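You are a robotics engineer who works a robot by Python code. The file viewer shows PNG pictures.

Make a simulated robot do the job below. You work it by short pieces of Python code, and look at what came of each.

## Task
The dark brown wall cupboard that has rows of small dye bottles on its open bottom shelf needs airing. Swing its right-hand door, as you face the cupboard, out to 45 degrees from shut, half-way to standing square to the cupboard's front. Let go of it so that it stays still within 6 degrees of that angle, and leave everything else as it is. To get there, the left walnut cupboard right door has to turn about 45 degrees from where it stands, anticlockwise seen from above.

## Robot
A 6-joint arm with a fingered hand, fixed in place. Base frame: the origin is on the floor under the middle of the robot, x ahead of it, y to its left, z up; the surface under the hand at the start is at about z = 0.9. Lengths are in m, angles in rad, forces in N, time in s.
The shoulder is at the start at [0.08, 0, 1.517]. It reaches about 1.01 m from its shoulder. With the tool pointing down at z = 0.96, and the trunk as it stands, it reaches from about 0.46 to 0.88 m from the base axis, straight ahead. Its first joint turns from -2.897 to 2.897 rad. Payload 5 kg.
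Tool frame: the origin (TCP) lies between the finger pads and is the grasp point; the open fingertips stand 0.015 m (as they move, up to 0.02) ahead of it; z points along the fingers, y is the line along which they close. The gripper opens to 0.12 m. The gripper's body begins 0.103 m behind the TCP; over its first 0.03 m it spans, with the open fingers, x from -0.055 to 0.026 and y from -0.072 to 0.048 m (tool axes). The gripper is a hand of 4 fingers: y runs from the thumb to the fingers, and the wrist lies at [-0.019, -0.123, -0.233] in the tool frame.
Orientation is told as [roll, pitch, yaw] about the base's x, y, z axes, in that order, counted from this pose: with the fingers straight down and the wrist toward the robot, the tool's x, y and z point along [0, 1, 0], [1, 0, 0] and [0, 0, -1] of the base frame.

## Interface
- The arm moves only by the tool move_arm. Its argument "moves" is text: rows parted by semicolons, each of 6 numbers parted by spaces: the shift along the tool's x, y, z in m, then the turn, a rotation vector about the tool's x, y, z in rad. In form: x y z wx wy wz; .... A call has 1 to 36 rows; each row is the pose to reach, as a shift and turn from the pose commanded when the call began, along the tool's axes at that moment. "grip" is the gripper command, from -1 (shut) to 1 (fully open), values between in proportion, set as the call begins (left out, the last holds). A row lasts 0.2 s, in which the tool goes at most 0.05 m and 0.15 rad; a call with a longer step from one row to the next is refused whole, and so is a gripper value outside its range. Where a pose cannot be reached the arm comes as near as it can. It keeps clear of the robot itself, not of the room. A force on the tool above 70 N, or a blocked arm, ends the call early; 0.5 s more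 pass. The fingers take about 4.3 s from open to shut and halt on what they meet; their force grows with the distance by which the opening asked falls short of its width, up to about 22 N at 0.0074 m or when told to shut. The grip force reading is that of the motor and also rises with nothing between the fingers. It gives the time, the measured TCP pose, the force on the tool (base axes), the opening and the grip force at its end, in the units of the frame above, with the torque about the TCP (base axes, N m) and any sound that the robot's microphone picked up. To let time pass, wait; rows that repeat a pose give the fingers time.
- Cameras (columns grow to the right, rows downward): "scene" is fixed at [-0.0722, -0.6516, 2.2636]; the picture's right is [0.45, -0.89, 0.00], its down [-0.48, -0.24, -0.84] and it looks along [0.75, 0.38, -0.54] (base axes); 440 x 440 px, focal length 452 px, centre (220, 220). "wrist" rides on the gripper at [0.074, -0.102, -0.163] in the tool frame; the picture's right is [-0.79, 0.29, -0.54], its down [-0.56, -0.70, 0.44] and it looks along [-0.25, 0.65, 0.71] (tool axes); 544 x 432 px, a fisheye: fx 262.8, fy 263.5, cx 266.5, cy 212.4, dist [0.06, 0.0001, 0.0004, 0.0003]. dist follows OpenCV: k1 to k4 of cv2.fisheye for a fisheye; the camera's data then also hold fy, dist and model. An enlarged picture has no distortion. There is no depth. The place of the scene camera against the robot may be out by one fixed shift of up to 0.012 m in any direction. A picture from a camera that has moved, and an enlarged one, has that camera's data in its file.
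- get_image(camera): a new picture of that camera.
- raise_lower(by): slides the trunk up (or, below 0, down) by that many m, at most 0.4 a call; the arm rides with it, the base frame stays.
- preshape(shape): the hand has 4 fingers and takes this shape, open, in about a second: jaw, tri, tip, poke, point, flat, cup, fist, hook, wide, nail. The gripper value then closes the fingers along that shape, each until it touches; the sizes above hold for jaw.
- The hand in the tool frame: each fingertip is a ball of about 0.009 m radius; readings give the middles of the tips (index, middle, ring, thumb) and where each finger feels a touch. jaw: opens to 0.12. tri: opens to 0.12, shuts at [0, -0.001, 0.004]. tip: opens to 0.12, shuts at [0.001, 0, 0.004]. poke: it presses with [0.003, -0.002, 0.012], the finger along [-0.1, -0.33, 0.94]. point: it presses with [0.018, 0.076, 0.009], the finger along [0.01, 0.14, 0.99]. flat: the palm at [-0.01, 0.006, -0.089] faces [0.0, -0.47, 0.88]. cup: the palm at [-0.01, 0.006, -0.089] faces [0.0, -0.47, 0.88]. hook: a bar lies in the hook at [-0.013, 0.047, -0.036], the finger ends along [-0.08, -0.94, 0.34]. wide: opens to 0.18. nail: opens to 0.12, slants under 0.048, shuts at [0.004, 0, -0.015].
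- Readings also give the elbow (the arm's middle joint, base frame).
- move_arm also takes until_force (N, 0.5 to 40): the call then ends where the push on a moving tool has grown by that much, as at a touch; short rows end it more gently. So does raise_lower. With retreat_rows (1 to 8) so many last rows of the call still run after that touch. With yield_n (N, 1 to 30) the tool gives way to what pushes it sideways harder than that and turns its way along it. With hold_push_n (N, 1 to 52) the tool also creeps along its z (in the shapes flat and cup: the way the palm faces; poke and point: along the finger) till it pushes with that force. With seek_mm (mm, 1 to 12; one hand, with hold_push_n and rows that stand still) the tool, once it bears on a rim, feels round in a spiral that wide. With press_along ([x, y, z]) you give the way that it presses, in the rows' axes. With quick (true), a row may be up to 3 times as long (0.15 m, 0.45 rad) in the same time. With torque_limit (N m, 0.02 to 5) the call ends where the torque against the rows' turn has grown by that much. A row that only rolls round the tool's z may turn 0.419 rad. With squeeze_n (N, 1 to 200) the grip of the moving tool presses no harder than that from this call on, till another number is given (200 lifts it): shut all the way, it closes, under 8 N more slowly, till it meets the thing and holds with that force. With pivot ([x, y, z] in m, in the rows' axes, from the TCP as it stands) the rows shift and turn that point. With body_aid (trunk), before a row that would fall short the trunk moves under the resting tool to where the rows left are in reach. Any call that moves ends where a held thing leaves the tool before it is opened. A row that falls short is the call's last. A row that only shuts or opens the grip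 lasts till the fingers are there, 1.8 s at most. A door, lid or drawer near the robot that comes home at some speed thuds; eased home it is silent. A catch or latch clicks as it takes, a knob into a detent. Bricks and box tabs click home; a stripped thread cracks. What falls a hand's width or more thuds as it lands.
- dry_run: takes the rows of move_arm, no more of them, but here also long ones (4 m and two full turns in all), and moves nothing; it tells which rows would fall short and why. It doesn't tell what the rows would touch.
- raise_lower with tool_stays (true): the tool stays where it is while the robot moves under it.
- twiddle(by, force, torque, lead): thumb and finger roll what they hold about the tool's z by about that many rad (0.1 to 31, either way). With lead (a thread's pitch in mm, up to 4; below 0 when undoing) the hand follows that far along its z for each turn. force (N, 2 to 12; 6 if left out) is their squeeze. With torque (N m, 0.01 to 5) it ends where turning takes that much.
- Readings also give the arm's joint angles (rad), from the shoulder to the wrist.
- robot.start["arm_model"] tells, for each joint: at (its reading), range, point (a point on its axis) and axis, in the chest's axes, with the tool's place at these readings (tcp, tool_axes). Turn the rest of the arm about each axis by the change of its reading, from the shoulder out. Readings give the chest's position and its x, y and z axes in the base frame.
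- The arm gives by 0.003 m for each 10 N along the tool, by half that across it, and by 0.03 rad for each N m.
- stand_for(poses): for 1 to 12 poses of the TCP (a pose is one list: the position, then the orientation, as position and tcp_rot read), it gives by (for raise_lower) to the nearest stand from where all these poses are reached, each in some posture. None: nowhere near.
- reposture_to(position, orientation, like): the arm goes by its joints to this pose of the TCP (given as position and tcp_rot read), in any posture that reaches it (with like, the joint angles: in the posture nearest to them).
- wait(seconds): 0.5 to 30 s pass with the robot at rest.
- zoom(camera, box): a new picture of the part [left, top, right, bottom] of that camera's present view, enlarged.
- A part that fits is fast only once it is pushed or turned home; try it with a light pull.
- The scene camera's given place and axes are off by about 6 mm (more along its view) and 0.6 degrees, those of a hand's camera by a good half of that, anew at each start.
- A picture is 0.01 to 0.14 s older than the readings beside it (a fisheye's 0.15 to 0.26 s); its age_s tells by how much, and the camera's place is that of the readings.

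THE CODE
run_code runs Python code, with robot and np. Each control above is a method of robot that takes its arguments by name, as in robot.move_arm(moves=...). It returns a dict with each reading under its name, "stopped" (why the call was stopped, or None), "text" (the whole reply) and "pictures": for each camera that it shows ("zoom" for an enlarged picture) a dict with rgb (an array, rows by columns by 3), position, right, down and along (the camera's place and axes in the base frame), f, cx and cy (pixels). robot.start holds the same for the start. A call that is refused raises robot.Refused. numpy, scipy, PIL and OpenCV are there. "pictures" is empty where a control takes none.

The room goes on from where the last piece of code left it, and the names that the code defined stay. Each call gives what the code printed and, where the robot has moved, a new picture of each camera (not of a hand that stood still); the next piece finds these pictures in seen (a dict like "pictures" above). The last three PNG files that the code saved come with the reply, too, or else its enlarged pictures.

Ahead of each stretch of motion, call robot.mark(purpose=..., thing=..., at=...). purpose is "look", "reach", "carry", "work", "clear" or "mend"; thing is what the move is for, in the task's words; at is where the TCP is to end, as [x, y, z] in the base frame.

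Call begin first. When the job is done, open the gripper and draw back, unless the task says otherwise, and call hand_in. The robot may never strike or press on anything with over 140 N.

Request:
begin()

```text
The code runs in /workdir/runs/start0.
t: 0.0
position: [0.7124, -0.235, 1.3724]
tcp_rot: [0.001, 0.0, 0.0]
ft_force: [-0.7, -0.1, -0.3]
moment: [0.02, 0.03, -0.02]
finger_gap: 0.1197
gripper_force: 0.2
shape: jaw
fingertips: [[0.008, 0.068, 0.0041], [-0.014, 0.0689, 0.0057], [-0.0363, 0.0695, -0.0002], [-0.0004, -0.0696, 0.002]]
joint angles: [0.461, 1.007, 0.0, 1.606, 0.298, -2.0, -0.25]
elbow: [0.4065, -0.1626, 1.3321]
trunk travel left (down, up): [-0.796, 0.044]
chest position: [-0.0003, -0.0001, 1.5169]
chest axes: [[1.0, 0.0, -0.0001], [0.0, 1.0, 0.0001], [0.0001, -0.0001, 1.0]]
at 0 s; pictures: scene, wrist
```

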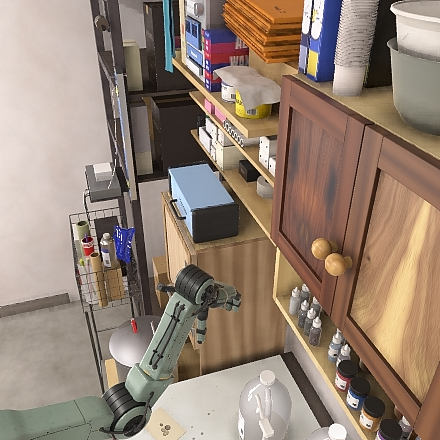

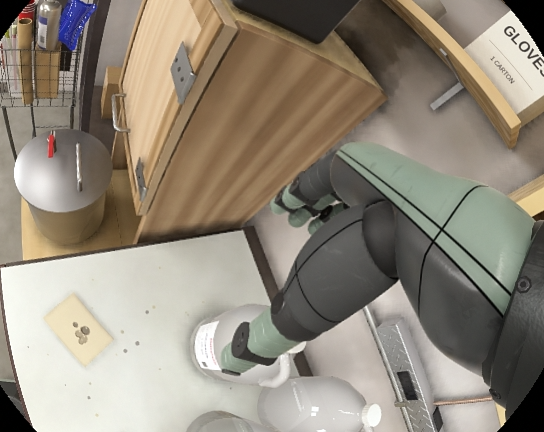

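```python
import json
from PIL import Image
s=robot.start
for k,v in s.items():
    if k not in('pictures','text'): print(k,v)
for c,p in s['pictures'].items():
    print(c,{k:v for k,v in p.items() if k!='rgb'})
z=robot.zoom(camera='scene',box=[0,0,440,440])
p=z['pictures']['zoom']; print({k:v for k,v in p.items() if k!='rgb'},p['rgb'].shape)
Image.fromarray(p['rgb']).save('a.png')
z2=robot.zoom(camera='scene',box=[260,180,440,360])
p=z2['pictures']['zoom']; print({k:v for k,v in p.items() if k!='rgb'},p['rgb'].shape)
Image.fromarray(p['rgb']).save('b.png')
```

```text
stopped None
t 0.0
position [0.7124, -0.235, 1.3724]
tcp_rot [0.001, 0.0, 0.0]
ft_force [-0.7, -0.1, -0.3]
moment [0.02, 0.03, -0.02]
finger_gap 0.1197
gripper_force 0.2
shape jaw
fingertips [[0.008, 0.068, 0.0041], [-0.014, 0.0689, 0.0057], [-0.0363, 0.0695, -0.0002], [-0.0004, -0.0696, 0.002]]
joint angles [0.461, 1.007, 0.0, 1.606, 0.298, -2.0, -0.25]
elbow [0.4065, -0.1626, 1.3321]
trunk travel left (down, up) [-0.796, 0.044]
chest position [-0.0003, -0.0001, 1.5169]
chest axes [[1.0, 0.0, -0.0001], [0.0, 1.0, 0.0001], [0.0001, -0.0001, 1.0]]
arm_model {'at': [0.46129, 1.00653, 0.0, 1.6057, 0.29915, -2.00085, -0.24941], 'range': [[-2.86234, 2.86234], [-1.15192, 2.16421], [0.0, 0.0], [0.03491, 2.56563], [-2.86234, 2.86234], [-2.00713, 2.00713], [-3.00197, 3.00197]], 'point': [[0.0798, 0.0002, 0.1051], [0.0798, 0.0002, 0.0001], [0.1722, -0.0458, -0.0652], [0.4064, -0.1622, -0.1849], [0.4855, -0.2015, -0.1106], [0.59, -0.2534, 0.0889], [0.6322, -0.2534, 0.033]], 'axis': [[0.0001, -0.0001, -1.0], [-0.4451, -0.8955, 0.0], [0.0, 0.0, 0.0], [-0.4451, -0.8955, 0.0], [0.4521, -0.2247, 0.8632], [-0.1975, -0.969, -0.1487], [0.6021, -0.0002, -0.7984]], 'slides': [False, False, False, False, False, False, False],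 'tcp': [0.713, -0.234, -0.144], 'tool_axes': [[0.0004, 1.0, 0.0001], [1.0, -0.0004, 0.0003], [0.0003, 0.0001, -1.0]]}
scene {'position': array([-0.0722, -0.6516,  2.2636]), 'right': array([ 0.4487, -0.8937,  0.    ]), 'down': array([-0.4818, -0.2419, -0.8423]), 'along': array([ 0.7527,  0.3779, -0.5391]), 'f': 451.6, 'cx': 220.0, 'cy': 220.0, 'age_s': 0.096}
wrist {'position': array([ 0.6115, -0.1612,  1.5371]), 'right': array([ 0.2873, -0.7901,  0.5415]), 'down': array([-0.7003, -0.5589, -0.444 ]), 'along': array([ 0.6534, -0.2517, -0.714 ]), 'f': 262.8, 'cx': 266.5, 'cy': 212.4, 'fy': 263.5, 'dist': array([0.06  , 0.0001, 0.0004, 0.0003]), 'model': 'fisheye', 'age_s': 0.19}
{'position': array([-0.0722, -0.6516,  2.2636]), 'right': array([ 0.4487, -0.8937,  0.    ]), 'down': array([-0.4818, -0.2419, -0.8423]), 'along': array([ 0.7527,  0.3779, -0.5391]), 'f': 451.6, 'cx': 220.0, 'cy': 220.0, 'age_s': 0.096} (440, 440, 3)
{'position': array([-0.0722, -0.6516,  2.2636]), 'right': array([ 0.4487, -0.8937,  0.    ]), 'down': array([-0.4818, -0.2419, -0.8423]), 'along': array([ 0.7527,  0.3779, -0.5391]), 'f': 1103.8, 'cx': -97.8, 'cy': 97.8, 'age_s': 0.096} (440, 440, 3)
at 0 s; pictures: a.png, b.png
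```

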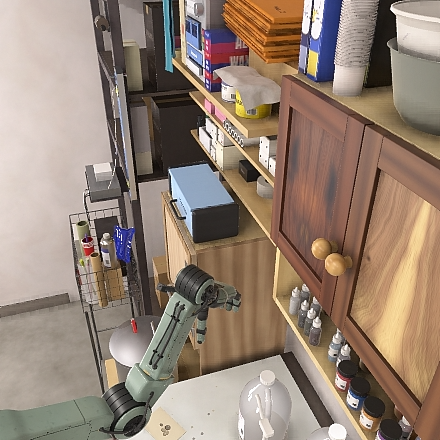

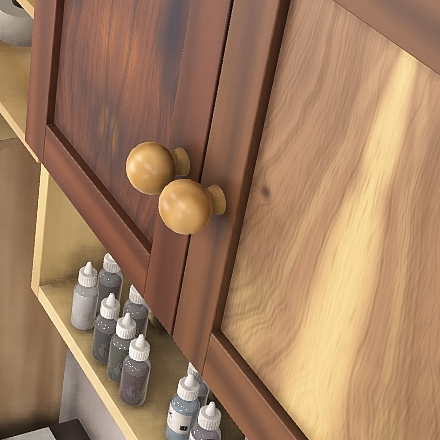

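```python
import cv2
def Z(cam,box,name,sc=2):
    p=robot.zoom(camera=cam,box=box)['pictures']['zoom']
    im=Image.fromarray(p['rgb']); im=im.resize((im.width*sc,im.height*sc),Image.LANCZOS); im.save(name)
    print(name,{k:v for k,v in p.items() if k!='rgb'},p['rgb'].shape)
    return p
za=Z('scene',[260,50,440,230],'a.png')
zb=Z('scene',[260,260,440,440],'b.png')
im=Image.fromarray(s['pictures']['wrist']['rgb']); im.resize((1088,864),Image.LANCZOS).save('c.png')
```

```text
a.png {'position': array([-0.0722, -0.6516,  2.2636]), 'right': array([ 0.4487, -0.8937,  0.    ]), 'down': array([-0.4818, -0.2419, -0.8423]), 'along': array([ 0.7527,  0.3779, -0.5391]), 'f': 1103.8, 'cx': -97.8, 'cy': 415.6, 'age_s': 0.096} (440, 440, 3)
b.png {'position': array([-0.0722, -0.6516,  2.2636]), 'right': array([ 0.4487, -0.8937,  0.    ]), 'down': array([-0.4818, -0.2419, -0.8423]), 'along': array([ 0.7527,  0.3779, -0.5391]), 'f': 1103.8, 'cx': -97.8, 'cy': -97.8, 'age_s': 0.096} (440, 440, 3)
at 0 s; pictures: a.png, b.png, c.png
```

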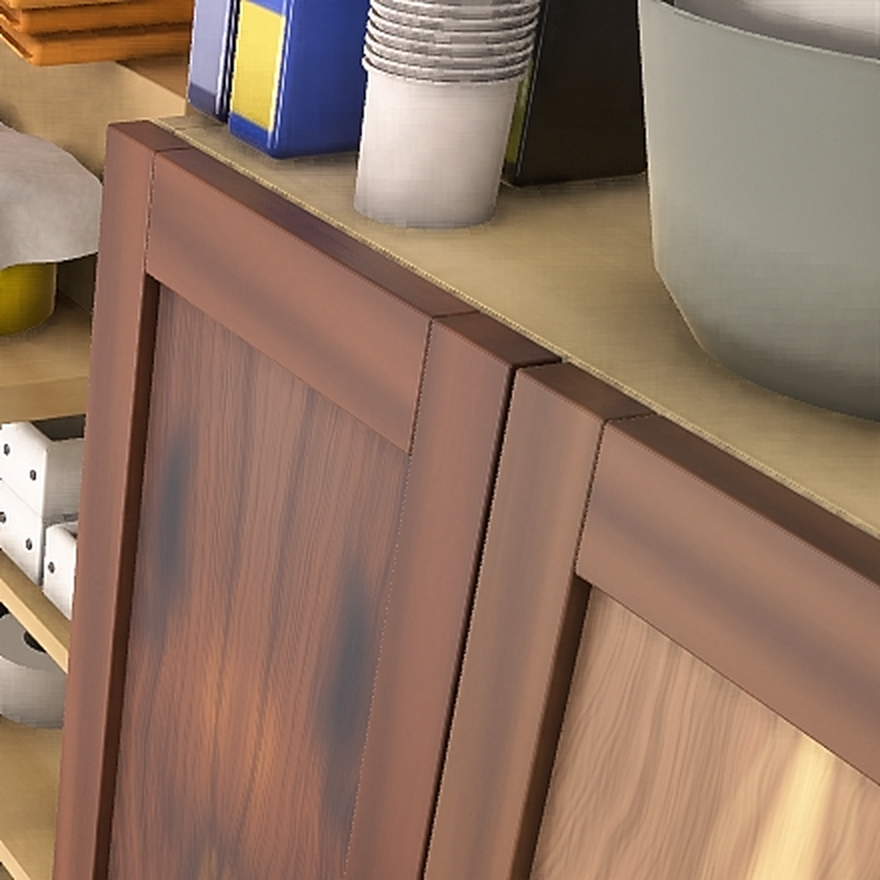

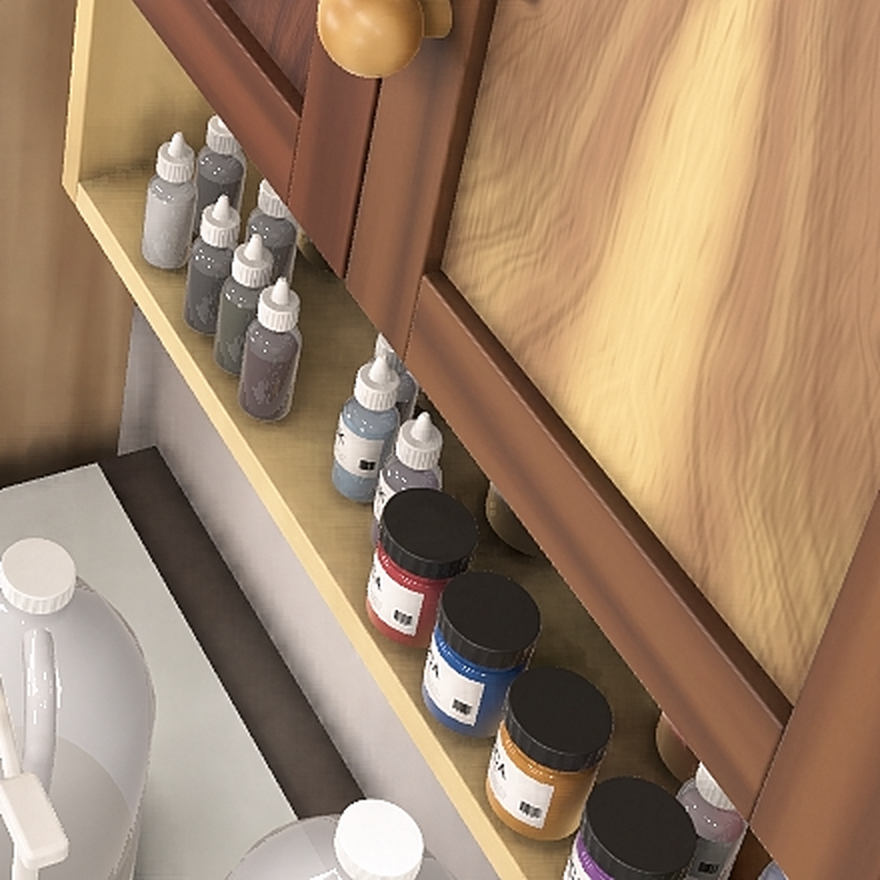

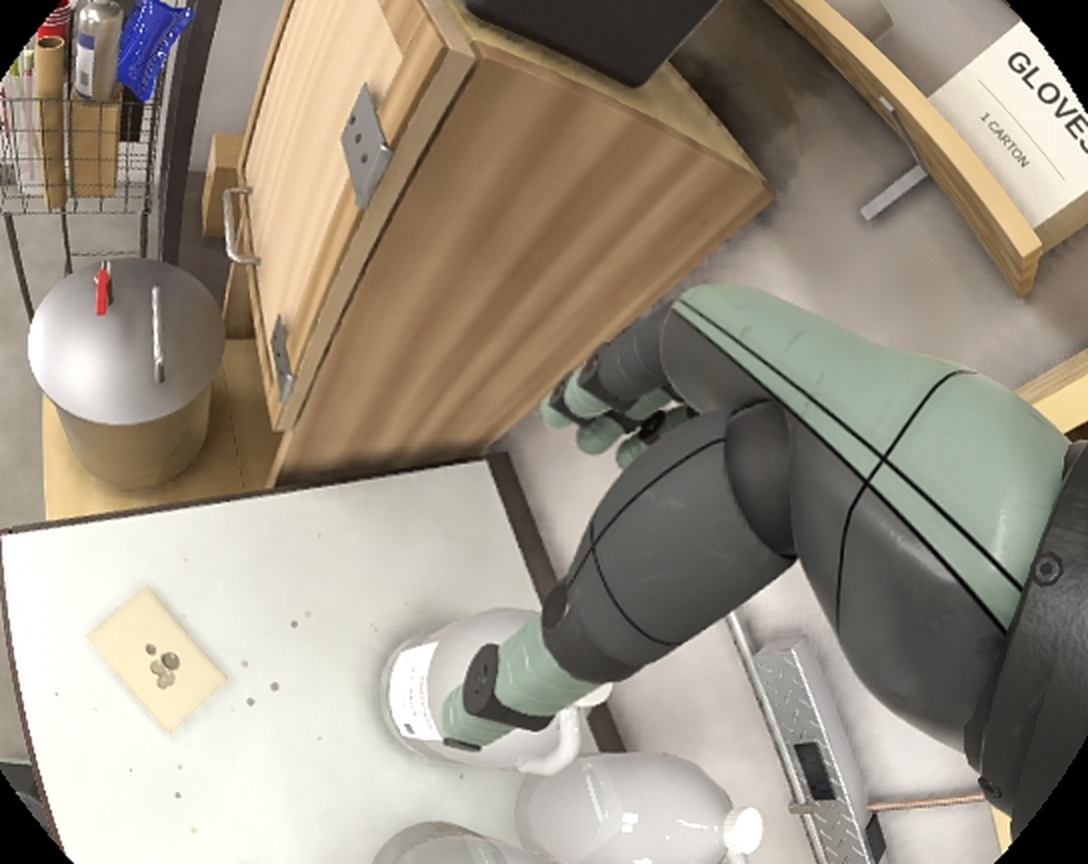

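```python
from scipy.spatial.transform import Rotation as Rot
np.set_printoptions(precision=4,suppress=True)
def ray(p,u,v):
    if p.get('model')=='fisheye':
        K=np.array([[p['f'],0,p['cx']],[0,p['fy'],p['cy']],[0,0,1.]])
        x=(u-p['cx'])/p['f']; y=(v-p['cy'])/p['fy']; td=np.hypot(x,y); k=p['dist']; t=td
        for _ in range(30):
            f=t*(1+k[0]*t**2+k[1]*t**4+k[2]*t**6+k[3]*t**8)-td
            t-=f/(1+3*k[0]*t**2+5*k[1]*t**4+7*k[2]*t**6+9*k[3]*t**8)
        d=np.array([np.sin(t)*x/td,np.sin(t)*y/td,np.cos(t)])
    else:
        d=np.array([(u-p['cx'])/p['f'],(v-p['cy'])/p['f'],1.])
    w=d[0]*np.array(p['right'])+d[1]*np.array(p['down'])+d[2]*np.array(p['along'])
    return np.array(p['position']),w/np.linalg.norm(w)
def proj(p,X):
    d=np.array(X)-p['position']; x,y,z=d@p['right'],d@p['down'],d@p['along']
    if p.get('model')=='fisheye':
        r=np.hypot(x,y); t=np.arctan2(r,z); k=p['dist']; td=t*(1+k[0]*t**2+k[1]*t**4+k[2]*t**6+k[3]*t**8)
        return np.array([p['cx']+p['f']*td*x/r,p['cy']+p['fy']*td*y/r])
    return np.array([p['cx']+p['f']*x/z,p['cy']+p['f']*y/z])
def tri(rs):
    A=np.zeros((3,3));b=np.zeros(3)
    for o,d in rs:
        M=np.eye(3)-np.outer(d,d);A+=M;b+=M@o
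    X=np.linalg.solve(A,b)
    return X,[np.linalg.norm(np.cross(X-o,d)) for o,d in rs]
def atz(r,z): o,d=r; return o+d*(z-o[2])/d[2]
S0=s['pictures']['scene'];W0=s['pictures']['wrist']
def hdir(r1,r2):
    n=np.cross(r1[1],r2[1]); h=np.cross(n,[0,0,1]); h/=np.linalg.norm(h); return h,np.degrees(np.arctan2(h[1],h[0]))
print('top',hdir(ray(za,54,62.5),ray(za,258,184)))
print('shelf',hdir(ray(zb,38,93),ray(zb,263,440)))
print('doorbot',hdir(ray(zb,66,0),ray(zb,374,424)))
print('counter corner',tri([ray(zb,98/2,463/2),ray(W0,487/2,459/2)]))
print('counter corner b',tri([ray(zb,157/2,448/2),ray(W0,507/2,452/2)]))
zc=Z('wrist',[400,60,544,260],'a.png')
zd=Z('wrist',[400,290,544,432],'b.png')
ze=Z('scene',[220,180,330,320],'c.png')
```

```text
top (array([ 0.7037,  0.7105, -0.    ]), np.float64(45.27824371039499))
shelf (array([ 0.7015,  0.7127, -0.    ]), np.float64(45.45443615695413))
doorbot (array([ 0.7139,  0.7002, -0.    ]), np.float64(44.44667316630226))
counter corner (array([ 1.0687, -0.3329,  0.9158]), [np.float64(0.0005626235659910688), np.float64(0.0005626235659906647)])
counter corner b (array([ 1.1195, -0.3645,  0.895 ]), [np.float64(0.0008676864970307484), np.float64(0.0008676864970306211)])
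a.png {'position': array([ 0.6115, -0.1612,  1.5371]), 'right': array([ 0.2873, -0.7901,  0.5415]), 'down': array([-0.7003, -0.5589, -0.444 ]), 'along': array([ 0.6534, -0.2517, -0.714 ]), 'f': 433.3, 'cx': -238.7, 'cy': 427.8, 'age_s': 0.19} (544, 544, 3)
b.png {'position': array([ 0.6115, -0.1612,  1.5371]), 'right': array([ 0.2873, -0.7901,  0.5415]), 'down': array([-0.7003, -0.5589, -0.444 ]), 'along': array([ 0.6534, -0.2517, -0.714 ]), 'f': 299.0, 'cx': -97.5, 'cy': -97.5, 'age_s': 0.19} (544, 544, 3)
c.png {'position': array([-0.0722, -0.6516,  2.2636]), 'right': array([ 0.4487, -0.8937,  0.    ]), 'down': array([-0.4818, -0.2419, -0.8423]), 'along': array([ 0.7527,  0.3779, -0.5391]), 'f': 1419.2, 'cx': 47.1, 'cy': 125.7, 'age_s': 0.096} (440, 440, 3)
at 0 s; pictures: a.png, b.png, c.png
```

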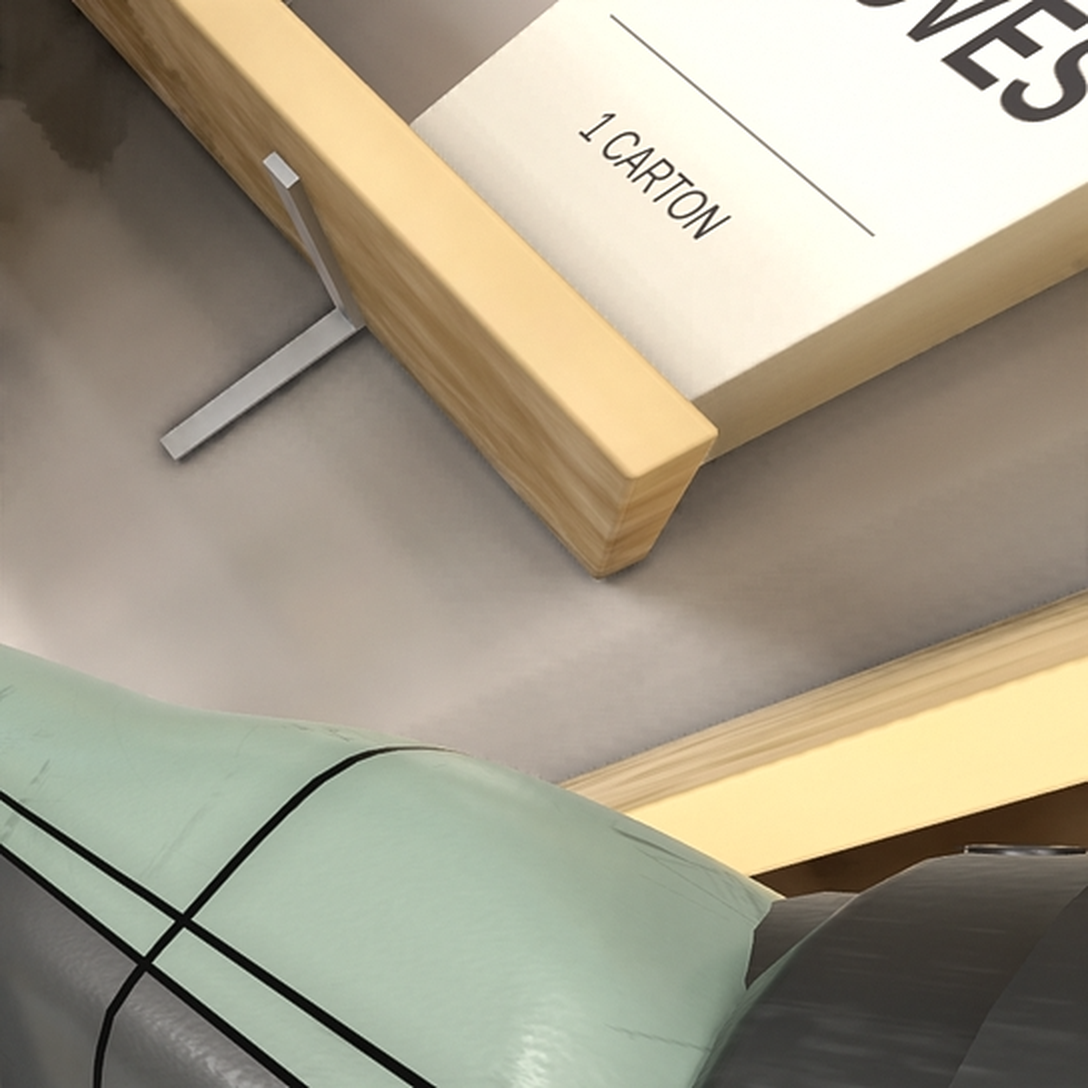

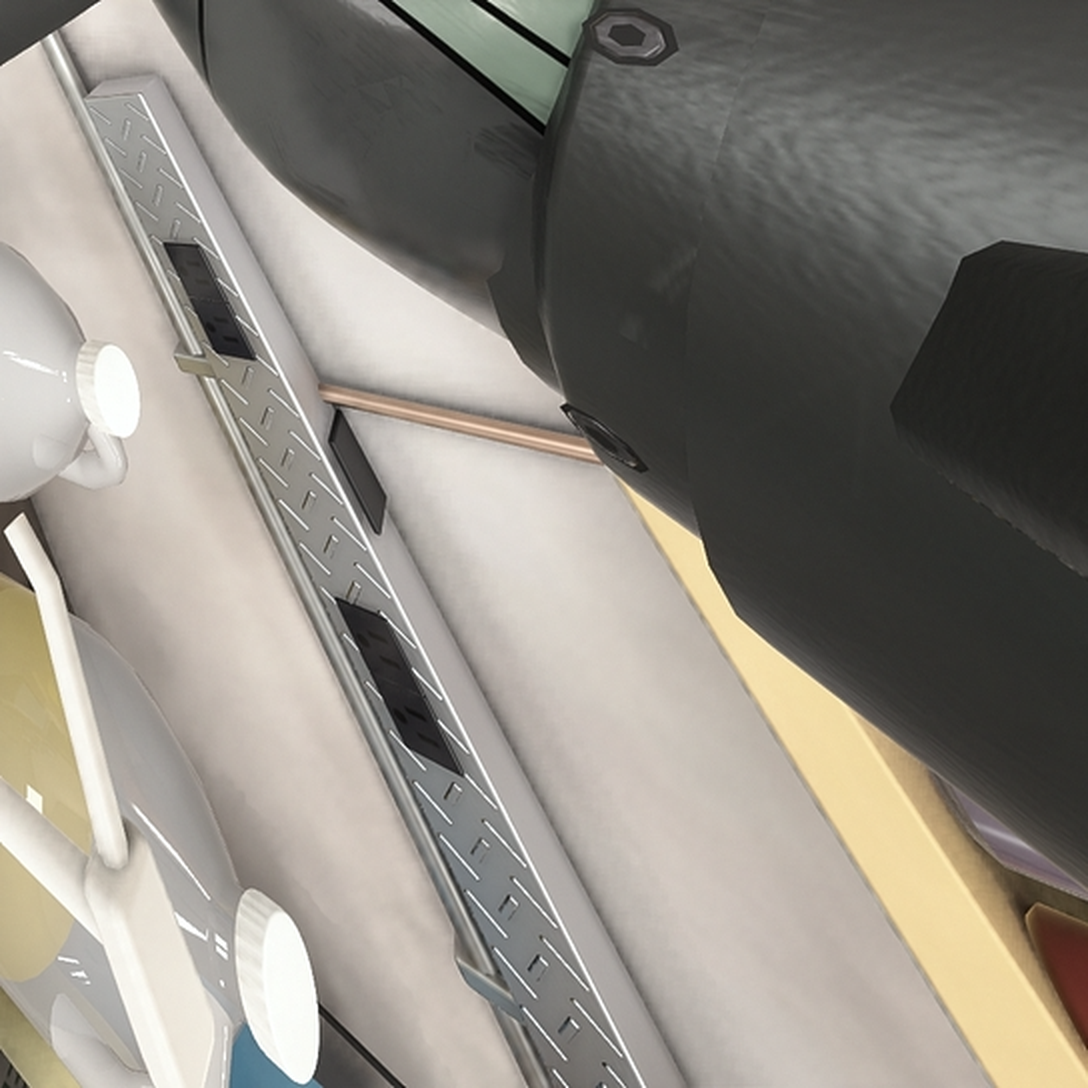

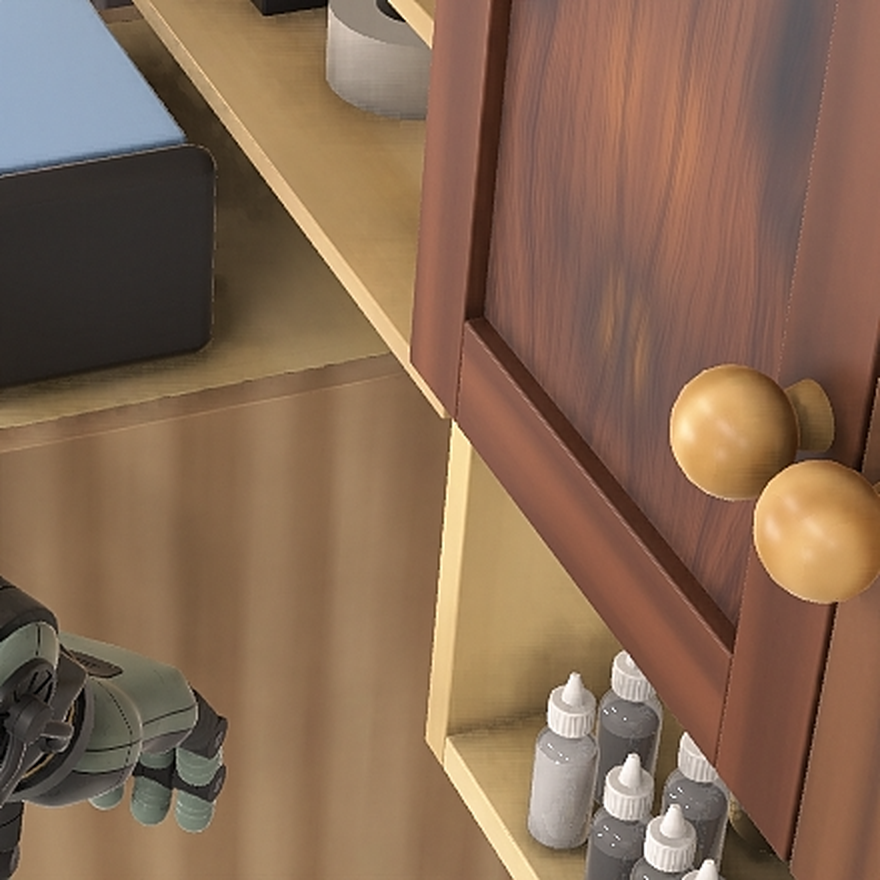

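```python
def plane(p,a,b,sc=2):
    o,d1=ray(p,a[0]/sc,a[1]/sc);_,d2=ray(p,b[0]/sc,b[1]/sc);n=np.cross(d1,d2);return o,n/np.linalg.norm(n)
def hit(r,pl): o,d=r;q,n=pl;return o+d*((q-o)@n)/(d@n)
U=np.array([1,1,0])/2**.5;N=np.array([-1,1,0])/2**.5;ZZ=np.array([0,0,1.])
def unz(X): return np.array([X@U,X@N,X[2]])
plo=plane(zc,(620,822),(1088,657)); pli=plane(zc,(750,880),(1088,783))
for nm,pt,pl in [('out',(453,420),plo),('out',(425,740),plo),('in',(470,440),pli),('in',(446,735),pli)]:
    X=hit(ray(ze,pt[0]/2,pt[1]/2),pl);print(nm,X,unz(X))
pls=plane(zd,(850,715),(1080,1088))
for pt in [(78,186),(528,880)]:
    X=hit(ray(zb,pt[0]/2,pt[1]/2),pls);print('shelf',X,unz(X))
print(unz(S0['position']),unz(np.array([0.08,0,1.517])),unz(np.array(s['position'])))
```

```text
out [ 0.7948 -0.3734  1.6094] [ 0.298  -0.826   1.6094]
out [ 0.7889 -0.3748  1.4477] [ 0.2928 -0.8229  1.4477]
in [ 0.7813 -0.3852  1.6126] [ 0.2801 -0.8248  1.6126]
in [ 0.7789 -0.3868  1.4636] [ 0.2772 -0.8243  1.4636]
shelf [ 0.7613 -0.3926  1.4764] [ 0.2608 -0.8159  1.4764]
shelf [ 0.4878 -0.6793  1.4641] [-0.1354 -0.8253  1.4641]
[-0.5118 -0.4097  2.2636] [ 0.0566 -0.0566  1.517 ] [ 0.3376 -0.6699  1.3724]
at 0 s; pictures: none, as the robot has not moved
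```

```python
def F(u,n,z): return u*U+n*N+z*ZZ
pf=(F(0,-0.803,0),N)
for nm,p,pt in [('L top left',za,(108,125)),('L top right',za,(513,366)),('R top left',za,(518,370)),('R stile top',za,(606,421)),('L bot left',ze,(410,360)),('mid bot',zb,(345,279)),('R stile bot',zb,(406,362)),('R hinge stile bot',zb,(748,845)),('L stile',za,(155,152))]:
    X=hit(ray(p,pt[0]/2,pt[1]/2),pf);print(nm,X,unz(X))
ztop=unz(hit(ray(za,259,185),pf))[2]
print('back top',unz(atz(ray(za,563/2,362/2),ztop)))
zk=Z('scene',[300,225,370,295],'a.png')
```

```text
L top left [ 0.7746 -0.361   2.0278] [ 0.2925 -0.803   2.0278]
L top right [ 0.5763 -0.5593  2.0287] [ 0.012  -0.803   2.0287]
R top left [ 0.5744 -0.5612  2.0284] [ 0.0093 -0.803   2.0284]
R stile top [ 0.5443 -0.5913  2.0289] [-0.0332 -0.803   2.0289]
L bot left [ 0.7748 -0.3608  1.6465] [ 0.2927 -0.803   1.6465]
mid bot [ 0.5753 -0.5603  1.6492] [ 0.0107 -0.803   1.6492]
R stile bot [ 0.5439 -0.5917  1.6486] [-0.0338 -0.803   1.6486]
R hinge stile bot [ 0.4054 -0.7302  1.6404] [-0.2297 -0.803   1.6404]
L stile [ 0.7449 -0.3907  2.0283] [ 0.2504 -0.803   2.0283]
back top [ 0.0108 -0.8194  2.0284]
a.png {'position': array([-0.0722, -0.6516,  2.2636]), 'right': array([ 0.4487, -0.8937,  0.    ]), 'down': array([-0.4818, -0.2419, -0.8423]), 'along': array([ 0.7527,  0.3779, -0.5391]), 'f': 2838.3, 'cx': -502.9, 'cy': -31.4, 'age_s': 0.096} (440, 440, 3)
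at 0 s; pictures: a.png
```

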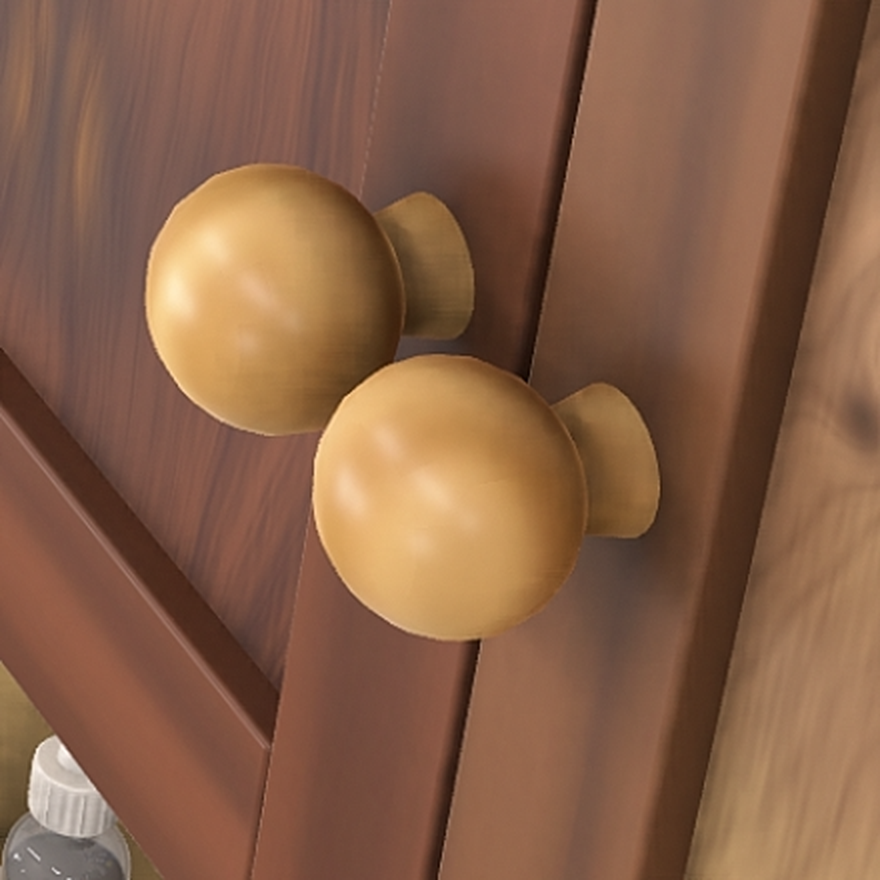

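```python
B=hit(ray(zk,617/2,460/2),pf);print('base',unz(B))
for uu in (-0.012,unz(B)[0]):
    K=hit(ray(zk,450/2,497/2),(F(uu,0,0),U));print('knob',K,unz(K))
K=atz(ray(zk,225,248.5),B[2]);print(unz(K))
o,d1=ray(zk,313/2,490/2);_,d2=ray(zk,588/2,505/2);print('diam',np.arccos(d1@d2)*np.linalg.norm(K-o))
B2=hit(ray(zk,433/2,266/2),pf);print('base2',unz(B2))
print(unz(atz(ray(zk,275/2,299/2),B2[2])))
am=s['arm_model']
q0=np.array(am['at']);P=np.array(am['point']);AX=np.array(am['axis']);RNG=np.array(am['range'])
T0=np.array(am['tcp']);R0=np.array(am['tool_axes']).T
def fk(q,h=1.5169,pts=False):
    R=np.eye(3);t=np.zeros(3);out=[]
    for i in range(7):
        out.append(R@P[i]+t+[0,0,h])
        if i==2: continue
        Ri=Rot.from_rotvec(AX[i]/np.linalg.norm(AX[i])*(q[i]-q0[i])).as_matrix()
        t=R@(P[i]-Ri@P[i])+t;R=R@Ri
    p=R@T0+t+[0,0,h]
    return (p,R@R0,out) if pts else (p,R@R0)
print(fk(q0))
print('last axis in tool',R0.T@AX[6], 'wrist in tool',R0.T@(P[5]-T0),R0.T@(P[6]-T0))
print('upper',np.linalg.norm(P[3]-P[1]),'fore',np.linalg.norm(P[5]-P[3]))
```

```text
base [-0.0115 -0.803   1.7979]
knob [ 0.5413 -0.5582  1.7983] [-0.012  -0.7775  1.7983]
knob [ 0.5418 -0.5581  1.7979] [-0.0115 -0.7778  1.7979]
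[-0.0115 -0.7778  1.7979]
diam 0.03513943274229146
base2 [ 0.0356 -0.803   1.7972]
[ 0.0356 -0.7782  1.7972]
(array([ 0.713 , -0.234 ,  1.3729]), array([[ 0.0004,  1.    ,  0.0003],
       [ 1.    , -0.0004,  0.0001],
       [ 0.0001,  0.0003, -1.    ]]))
last axis in tool [-0.      0.6019  0.7986] wrist in tool [-0.0194 -0.1229 -0.2329] [-0.0194 -0.0807 -0.177 ]
upper 0.4089820533959895 fore 0.34204216114391517
at 0 s; pictures: none, as the robot has not moved
```

```python
from scipy.optimize import least_squares
RB=np.array([[0,1,0],[1,0,0],[0,0,-1.]]).T
def rpy2R(r): return Rot.from_euler('xyz',r).as_matrix()@RB
def R2rpy(R): return Rot.from_matrix(R@RB.T).as_euler('xyz')
def rows(path,p0,R0_):
    return '; '.join(' '.join('%.5f'%v for v in np.r_[R0_.T@(p-p0),Rot.from_matrix(R0_.T@R).as_rotvec()]) for p,R in path)
idx=[0,1,3,4,5,6]
def ik(p,R,q,h=1.5169):
    def f(x):
        qq=q.copy();qq[idx]=x;pp,RR=fk(qq,h)
        return np.r_[pp-p,0.3*Rot.from_matrix(RR@R.T).as_rotvec()]
    r=least_squares(f,np.clip(q[idx],RNG[idx,0]+1e-4,RNG[idx,1]-1e-4),bounds=(RNG[idx,0],RNG[idx,1]));qq=q.copy();qq[idx]=r.x
    return qq,np.linalg.norm(r.fun)
def ease(n,a=0.25):
    t=(np.arange(n)+.5)/n;v=np.minimum(1,np.minimum(t,1-t)/a);c=np.cumsum(v);return c/c[-1]
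cp=np.array(s['position']);cR=rpy2R(s['tcp_rot'])
Rg=np.column_stack([U,ZZ,-N]);print(np.linalg.det(Rg),R2rpy(Rg))
K=F(-0.0115,-0.7778,1.798)
pre=K+0.003*U+0.085*N
rv=Rot.from_matrix(Rg@cR.T).as_rotvec()
c1=cp+(pre-cp)*0.33+0.03*N;c2=pre+0.09*N-0.03*ZZ+0.02*U
path1=[((1-t)**3*cp+3*t*(1-t)**2*c1+3*t*t*(1-t)*c2+t**3*pre,Rot.from_rotvec(rv*t).as_matrix()@cR) for t in ease(24)]
def show(path,q,pp=None):
    for p,R in path:
        q,e=ik(p,R,q);_,_,o=fk(q,pts=True)
        print(unz(p).round(3),q.round(2),round(e,4),'elb',unz(o[3]).round(2),'wr',unz(o[5]).round(2),'' if pp is None else round(np.linalg.norm(p-pp),3));pp=p
    return q
q=show(path1,q0.copy(),cp)
H=F(-0.271,-0.812,1.798)
G=K+0.003*U
arc=[(H+Rot.from_rotvec(ZZ*a).apply(G-H),Rot.from_rotvec(ZZ*a).as_matrix()@Rg) for a in np.radians(np.arange(0,46,5))]
arc.append((arc[-1][0]-0.1*arc[-1][1][:,2],arc[-1][1]))
print();q=show(arc,q)
print(robot.dry_run(moves=rows(path1+arc,cp,cR))['text'])
print('counter front',unz(atz(ray(W0,2,268),0.9)))
print('jug cap',unz(tri([ray(zb,380/2,838/2),ray(zd,117/2,390/2)])[0]))
```

```text
solution.py:74: UserWarning: Gimbal lock detected. Setting third angle to zero since it is not possible to uniquely determine all angles.
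0.9999999999999999 [-0.7854 -1.5708  0.    ]
[ 0.336 -0.67   1.374] [ 0.47  1.    0.    1.62  0.3  -2.   -0.25] 0.0 elb [ 0.17 -0.4   1.33] wr [ 0.23 -0.59  1.61] 0.003
[ 0.331 -0.669  1.38 ] [ 0.47  1.    0.    1.65  0.3  -2.01 -0.25] 0.0 elb [ 0.17 -0.4   1.33] wr [ 0.23 -0.59  1.61] 0.008
[ 0.323 -0.667  1.391] [ 0.48  0.99  0.    1.7   0.3  -2.01 -0.24] 0.0008 elb [ 0.16 -0.4   1.33] wr [ 0.22 -0.58  1.62] 0.013
[ 0.311 -0.665  1.405] [ 0.5   0.98  0.    1.76  0.31 -2.01 -0.23] 0.0023 elb [ 0.16 -0.4   1.32] wr [ 0.2  -0.56  1.62] 0.019
[ 0.294 -0.661  1.425] [ 0.53  0.98  0.    1.84  0.32 -2.01 -0.22] 0.0038 elb [ 0.15 -0.4   1.32] wr [ 0.18 -0.54  1.63] 0.026
[ 0.274 -0.658  1.451] [ 0.56  0.98  0.    1.93  0.33 -2.01 -0.21] 0.0046 elb [ 0.14 -0.41  1.32] wr [ 0.16 -0.52  1.64] 0.033
[ 0.25  -0.653  1.479] [ 0.61  0.99  0.    2.01  0.35 -2.01 -0.19] 0.0041 elb [ 0.12 -0.41  1.33] wr [ 0.14 -0.5   1.66] 0.037
[ 0.226 -0.649  1.509] [ 0.65  1.01  0.    2.08  0.37 -2.01 -0.17] 0.002 elb [ 0.1  -0.42  1.33] wr [ 0.11 -0.48  1.67] 0.038
[ 0.202 -0.646  1.538] [ 0.7   1.03  0.    2.13  0.4  -2.   -0.15] 0.0 elb [ 0.09 -0.42  1.34] wr [ 0.09 -0.45  1.68] 0.039
[ 0.177 -0.643  1.568] [ 0.76  1.05  0.    2.18  0.43 -1.97 -0.12] 0.0 elb [ 0.07 -0.43  1.35] wr [ 0.07 -0.44  1.69] 0.039
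[ 0.153 -0.641  1.598] [ 0.81  1.08  0.    2.21  0.45 -1.93 -0.1 ] 0.0 elb [ 0.05 -0.43  1.36] wr [ 0.05 -0.42  1.7 ] 0.038
[ 0.129 -0.639  1.627] [ 0.87  1.1   0.    2.23  0.47 -1.88 -0.08] 0.0 elb [ 0.02 -0.43  1.37] wr [ 0.03 -0.41  1.71] 0.037
[ 0.106 -0.639  1.654] [ 0.92  1.11  0.    2.25  0.49 -1.81 -0.06] 0.0 elb [ 0.   -0.43  1.37] wr [ 0.01 -0.4   1.71] 0.036
[ 0.085 -0.64   1.681] [ 0.97  1.12  0.    2.25  0.49 -1.74 -0.05] 0.0 elb [-0.01 -0.43  1.38] wr [-0.01 -0.39  1.71] 0.034
[ 0.065 -0.642  1.706] [ 1.    1.13  0.    2.25  0.48 -1.65 -0.04] 0.0 elb [-0.03 -0.43  1.38] wr [-0.02 -0.39  1.72] 0.032
[ 0.046 -0.646  1.728] [ 1.03  1.12  0.    2.24  0.46 -1.55 -0.03] 0.0 elb [-0.04 -0.43  1.38] wr [-0.03 -0.39  1.72] 0.029
[ 0.03  -0.651  1.748] [ 1.04  1.11  0.    2.23  0.43 -1.45 -0.03] 0.0 elb [-0.04 -0.43  1.37] wr [-0.03 -0.4   1.71] 0.027
[ 0.016 -0.658  1.766] [ 1.05  1.1   0.    2.21  0.39 -1.33 -0.03] 0.0 elb [-0.04 -0.42  1.37] wr [-0.04 -0.41  1.71] 0.023
[ 0.006 -0.667  1.779] [ 1.04  1.08  0.    2.19  0.35 -1.21 -0.03] 0.0 elb [-0.04 -0.42  1.36] wr [-0.04 -0.42  1.7 ] 0.019
[-0.001 -0.675  1.788] [ 1.03  1.06  0.    2.16  0.3  -1.11 -0.02] 0.0 elb [-0.03 -0.42  1.35] wr [-0.04 -0.43  1.69] 0.014
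[-0.005 -0.682  1.793] [ 1.01  1.04  0.    2.14  0.27 -1.02 -0.02] 0.0 elb [-0.03 -0.42  1.34] wr [-0.03 -0.44  1.69] 0.01
[-0.007 -0.688  1.796] [ 1.    1.03  0.    2.12  0.24 -0.96 -0.01] 0.0 elb [-0.02 -0.42  1.34] wr [-0.03 -0.45  1.68] 0.007
[-0.008 -0.692  1.798] [ 0.99  1.02  0.    2.11  0.22 -0.92 -0.01] 0.0 elb [-0.02 -0.42  1.34] wr [-0.03 -0.46  1.68] 0.004
[-0.008 -0.693  1.798] [ 0.99  1.02  0.    2.1   0.21 -0.91 -0.01] 0.0 elb [-0.02 -0.42  1.34] wr [-0.03 -0.46  1.68] 0.001

[-0.008 -0.778  1.798] [ 0.96  1.07  0.    1.83  0.22 -0.68 -0.07] 0.0 elb [-0.01 -0.43  1.35] wr [-0.03 -0.54  1.68] 
[-0.012 -0.755  1.798] [ 1.01  1.06  0.    1.88  0.38 -0.73 -0.09] 0.0 elb [-0.03 -0.42  1.35] wr [-0.05 -0.52  1.68] 0.023
[-0.018 -0.733  1.798] [ 1.08  1.05  0.    1.92  0.54 -0.77 -0.11] 0.0 elb [-0.05 -0.41  1.35] wr [-0.08 -0.51  1.68] 0.023
[-0.026 -0.711  1.798] [ 1.14  1.04  0.    1.94  0.7  -0.8  -0.13] 0.0 elb [-0.07 -0.4   1.35] wr [-0.11 -0.49  1.68] 0.023
[-0.036 -0.69   1.798] [ 1.21  1.04  0.    1.94  0.87 -0.82 -0.15] 0.0 elb [-0.1  -0.39  1.35] wr [-0.13 -0.48  1.68] 0.023
[-0.048 -0.67   1.798] [ 1.28  1.05  0.    1.93  1.04 -0.83 -0.18] 0.0 elb [-0.12 -0.38  1.35] wr [-0.16 -0.47  1.68] 0.023
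[-0.061 -0.651  1.798] [ 1.34  1.05  0.    1.9   1.22 -0.85 -0.22] 0.0 elb [-0.14 -0.37  1.35] wr [-0.19 -0.46  1.68] 0.023
[-0.076 -0.633  1.798] [ 1.4   1.06  0.    1.86  1.4  -0.87 -0.28] 0.0 elb [-0.16 -0.36  1.35] wr [-0.23 -0.45  1.68] 0.023
[-0.092 -0.617  1.798] [ 1.46  1.08  0.    1.8   1.58 -0.9  -0.34] 0.0 elb [-0.18 -0.35  1.36] wr [-0.26 -0.45  1.68] 0.023
[-0.11  -0.602  1.798] [ 1.5   1.1   0.    1.72  1.74 -0.94 -0.4 ] 0.0 elb [-0.19 -0.34  1.37] wr [-0.29 -0.45  1.68] 0.023
[-0.18  -0.531  1.798] [ 1.69  1.1   0.    1.71  1.92 -1.   -0.39] 0.0 elb [-0.24 -0.29  1.37] wr [-0.36 -0.38  1.68] 0.1
would fall short: row 6 (row 6: joint 5 at its end (1 is at the shoulder); short by 0.024 m and 0.052 rad; another posture of the arm reaches the last pose; with body_aid the robot looks for a place from which the rows are in reach)
fingertips at the last pose, as now bent (base frame): [[0.253, -0.494, 1.867], [0.254, -0.516, 1.868], [0.249, -0.538, 1.868], [0.251, -0.502, 1.73]]
counter front [ 0.5248 -0.3566  0.9   ]
jug cap [ 0.0276 -0.899   1.211 ]
at 0 s; pictures: scene, wrist
```

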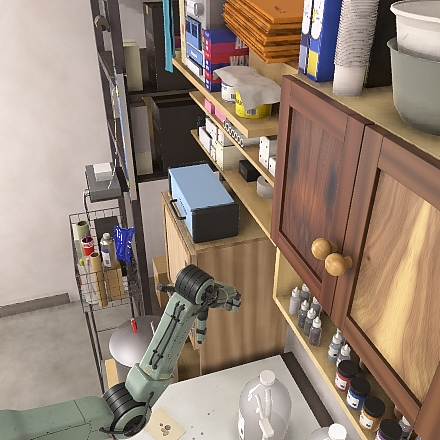

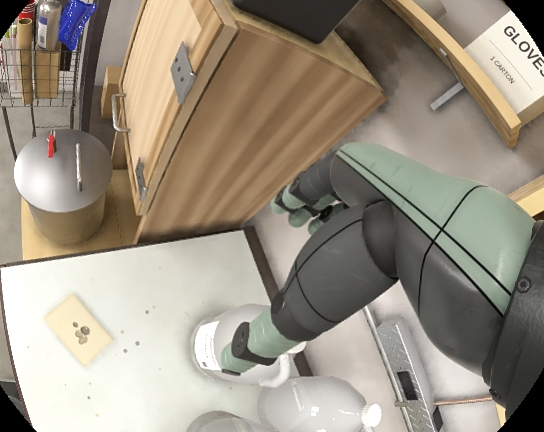

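```python
qpre,_=ik(pre,Rg,np.array([0.99,1.02,0,2.1,0.21,-0.91,-0.01]))
box=np.array([[x,y,z] for x in(-.06,.029) for y in(-.08,.088) for z in(-.155,.02)]+[[0.1,-0.102,-0.163]])
path1=[]
p00,R00=fk(q0)
for t in ease(20):
    q=q0+(qpre-q0)*t
    q[3]+=0.17*np.sin(np.pi*t**1.2)
    p,R=fk(q); p=p+(cp-p00)*(1-t)
    path1.append((p,R))
path1[-1]=(pre,Rg)
pp,RR=cp,cR
for p,R in path1:
    print(unz(p).round(3),'min n',((box@R.T+p)@N).min().round(3),'step',np.linalg.norm(p-pp).round(3),np.linalg.norm(Rot.from_matrix(R@RR.T).as_rotvec()).round(3));pp,RR=p,R
print(robot.dry_run(moves=rows(path1+arc,cp,cR))['text'])
```

```text
[ 0.336 -0.672  1.375] min n -0.777 step 0.004 0.014
[ 0.332 -0.679  1.382] min n -0.785 step 0.011 0.041
[ 0.324 -0.69   1.396] min n -0.797 step 0.019 0.07
[ 0.312 -0.704  1.418] min n -0.812 step 0.028 0.099
[ 0.294 -0.719  1.448] min n -0.827 step 0.038 0.129
[ 0.273 -0.731  1.483] min n -0.837 step 0.043 0.143
[ 0.25 -0.74  1.52] min n -0.841 step 0.044 0.14
[ 0.226 -0.743  1.557] min n -0.839 step 0.044 0.137
[ 0.201 -0.743  1.593] min n -0.832 step 0.044 0.131
[ 0.176 -0.74   1.627] min n -0.821 step 0.042 0.125
[ 0.151 -0.735  1.659] min n -0.808 step 0.041 0.117
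[ 0.126 -0.728  1.687] min n -0.792 step 0.039 0.109
[ 0.101 -0.721  1.713] min n -0.777 step 0.036 0.1
[ 0.077 -0.715  1.736] min n -0.762 step 0.034 0.092
[ 0.052 -0.708  1.756] min n -0.748 step 0.032 0.085
[ 0.03  -0.703  1.772] min n -0.735 step 0.028 0.072
[ 0.013 -0.699  1.784] min n -0.726 step 0.021 0.053
[ 0.001 -0.696  1.792] min n -0.719 step 0.015 0.037
[-0.006 -0.694  1.796] min n -0.714 step 0.009 0.022
[-0.008 -0.693  1.798] min n -0.713 step 0.003 0.007
every row is in reach
fingertips at the last pose, as now bent (base frame): [[0.253, -0.494, 1.867], [0.254, -0.516, 1.868], [0.249, -0.538, 1.868], [0.251, -0.502, 1.73]]
at 0 s; pictures: scene, wrist
```

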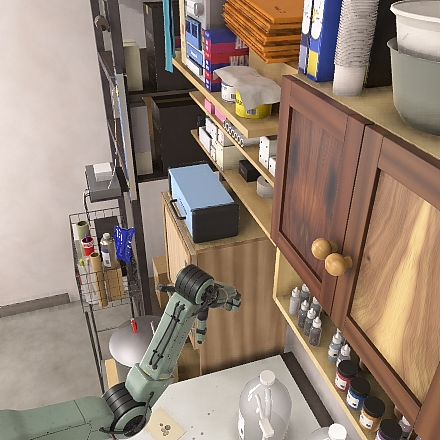

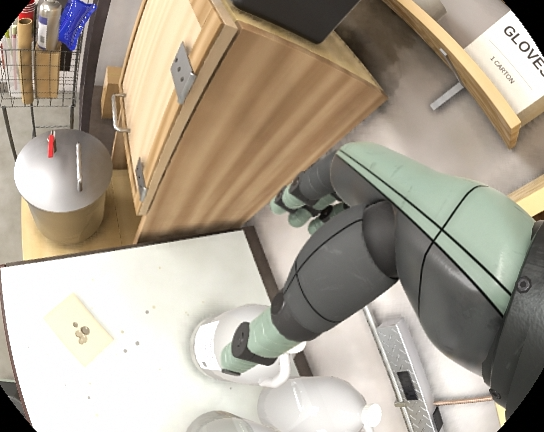

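```python
path1=[]
c1=cp+(pre-cp)*0.33+0.015*N;c2=pre+0.06*N-0.06*ZZ+0.045*U
for t in ease(22):
    p=(1-t)**3*cp+3*t*(1-t)**2*c1+3*t*t*(1-t)*c2+t**3*pre
    a=t+0.3*t*(1-t); b=t-0.3*t*(1-t)
    R=Rot.from_rotvec(ZZ*(-np.pi/4*b)).as_matrix()@Rot.from_rotvec(np.array([0,-1,0])*np.pi/2*a).as_matrix()@RB
    path1.append((p,R))
print(np.abs(path1[-1][1]-Rg).max())
pp,RR=cp,cR;q=q0.copy()
for p,R in path1:
    q,e=ik(p,R,q)
    print(unz(p).round(3),'min n',((box@R.T+p)@N).min().round(3),'step',np.linalg.norm(p-pp).round(3),np.linalg.norm(Rot.from_matrix(R@RR.T).as_rotvec()).round(3),q.round(2),round(e,4));pp,RR=p,R
print(robot.dry_run(moves=rows(path1+arc,cp,cR))['text'])
```

```text
2.220446049250313e-16
[ 0.336 -0.67   1.375] min n -0.775 step 0.003 0.012 [ 0.47  1.    0.    1.62  0.31 -2.   -0.25] 0.0
[ 0.33  -0.669  1.382] min n -0.775 step 0.009 0.035 [ 0.48  0.99  0.    1.66  0.32 -2.   -0.24] 0.0
[ 0.32  -0.669  1.394] min n -0.775 step 0.016 0.057 [ 0.51  0.98  0.    1.72  0.35 -1.99 -0.22] 0.0
[ 0.306 -0.668  1.411] min n -0.775 step 0.023 0.079 [ 0.54  0.97  0.    1.79  0.38 -1.97 -0.19] 0.0
[ 0.287 -0.666  1.434] min n -0.773 step 0.03 0.1 [ 0.59  0.96  0.    1.88  0.43 -1.95 -0.16] 0.0
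[ 0.263 -0.664  1.464] min n -0.771 step 0.038 0.12 [ 0.64  0.95  0.    1.97  0.47 -1.91 -0.12] 0.0
[ 0.238 -0.662  1.494] min n -0.767 step 0.039 0.117 [ 0.7   0.94  0.    2.05  0.51 -1.87 -0.08] 0.0
[ 0.213 -0.66   1.524] min n -0.763 step 0.04 0.115 [ 0.76  0.95  0.    2.11  0.55 -1.82 -0.05] 0.0
[ 0.188 -0.658  1.555] min n -0.757 step 0.04 0.112 [ 0.81  0.96  0.    2.16  0.57 -1.77 -0.01] 0.0
[ 0.163 -0.657  1.585] min n -0.752 step 0.039 0.11 [ 0.87  0.97  0.    2.2   0.58 -1.71  0.01] 0.0
[ 0.139 -0.656  1.615] min n -0.745 step 0.039 0.107 [ 0.91  0.98  0.    2.22  0.58 -1.64  0.03] 0.0
[ 0.115 -0.656  1.644] min n -0.739 step 0.037 0.105 [ 0.95  0.99  0.    2.24  0.57 -1.57  0.05] 0.0
[ 0.092 -0.657  1.672] min n -0.733 step 0.036 0.103 [ 0.99  1.    0.    2.24  0.55 -1.5   0.05] 0.0
[ 0.071 -0.659  1.698] min n -0.727 step 0.034 0.101 [ 1.01  1.01  0.    2.24  0.52 -1.42  0.05] 0.0
[ 0.051 -0.662  1.723] min n -0.722 step 0.032 0.099 [ 1.03  1.02  0.    2.23  0.47 -1.33  0.05] 0.0
[ 0.033 -0.667  1.745] min n -0.718 step 0.029 0.097 [ 1.03  1.02  0.    2.21  0.42 -1.24  0.04] 0.0
[ 0.018 -0.673  1.765] min n -0.714 step 0.026 0.095 [ 1.03  1.02  0.    2.19  0.37 -1.15  0.03] 0.0
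[ 0.007 -0.679  1.779] min n -0.713 step 0.019 0.076 [ 1.02  1.02  0.    2.16  0.31 -1.07  0.02] 0.0
[-0.001 -0.685  1.788] min n -0.712 step 0.013 0.059 [ 1.01  1.02  0.    2.14  0.27 -1.    0.01] 0.0
[-0.005 -0.689  1.794] min n -0.712 step 0.009 0.042 [ 1.    1.02  0.    2.12  0.24 -0.95 -0.  ] 0.0
[-0.008 -0.692  1.797] min n -0.713 step 0.005 0.025 [ 0.99  1.02  0.    2.11  0.22 -0.92 -0.  ] 0.0
[-0.008 -0.693  1.798] min n -0.713 step 0.002 0.008 [ 0.99  1.02  0.    2.1   0.21 -0.91 -0.01] 0.0
every row is in reach
fingertips at the last pose, as now bent (base frame): [[0.253, -0.494, 1.867], [0.254, -0.516, 1.868], [0.249, -0.538, 1.868], [0.251, -0.502, 1.73]]
at 0 s; pictures: scene, wrist
```

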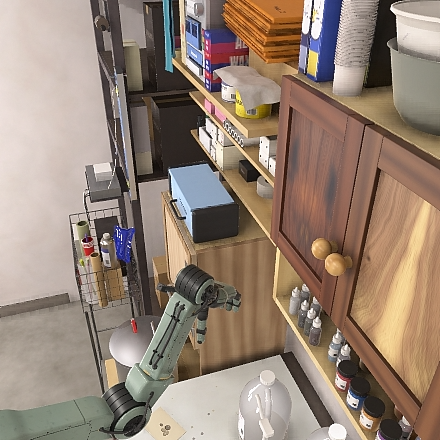

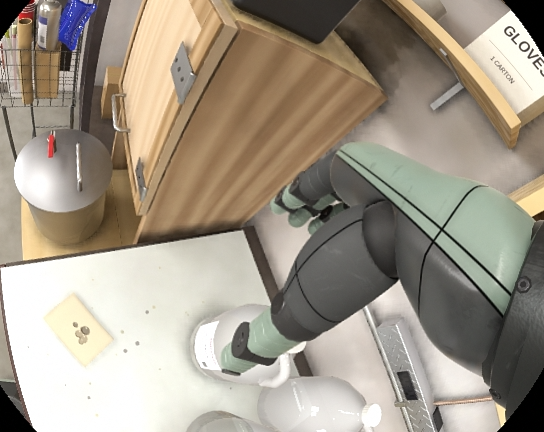

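```python
robot.mark(purpose='reach',thing="knob of the cupboard's right-hand door",at=G.round(4).tolist())
r=robot.move_arm(moves=rows(path1,cp,cR),grip=0.15)
print(r['text'])
cp,cR=path1[-1]
```

```text
t: 4.7
position: [0.4837, -0.496, 1.7974]
tcp_rot: [-1.655, -1.568, 0.874]
ft_force: [0.7, -0.7, 0.6]
moment: [0.01, 0.01, 0.01]
finger_gap: 0.0697
gripper_force: 0.1
shape: jaw
fingertips: [[0.0073, 0.0431, 0.0047], [-0.0139, 0.0437, 0.0052], [-0.0359, 0.0445, -0.0002], [0.0, -0.0447, 0.0044]]
joint angles: [0.993, 1.018, 0.0, 2.105, 0.218, -0.906, -0.01]
elbow: [0.2799, -0.3083, 1.3339]
joints allow a turn about the tool's z of: [2.094, -2.269]
trunk travel left (down, up): [-0.796, 0.044]
chest position: [-0.0003, -0.0002, 1.5169]
chest axes: [[1.0, 0.0, -0.0001], [0.0, 1.0, 0.0002], [0.0001, -0.0002, 1.0]]
at 5 s; pictures: scene, wrist
```

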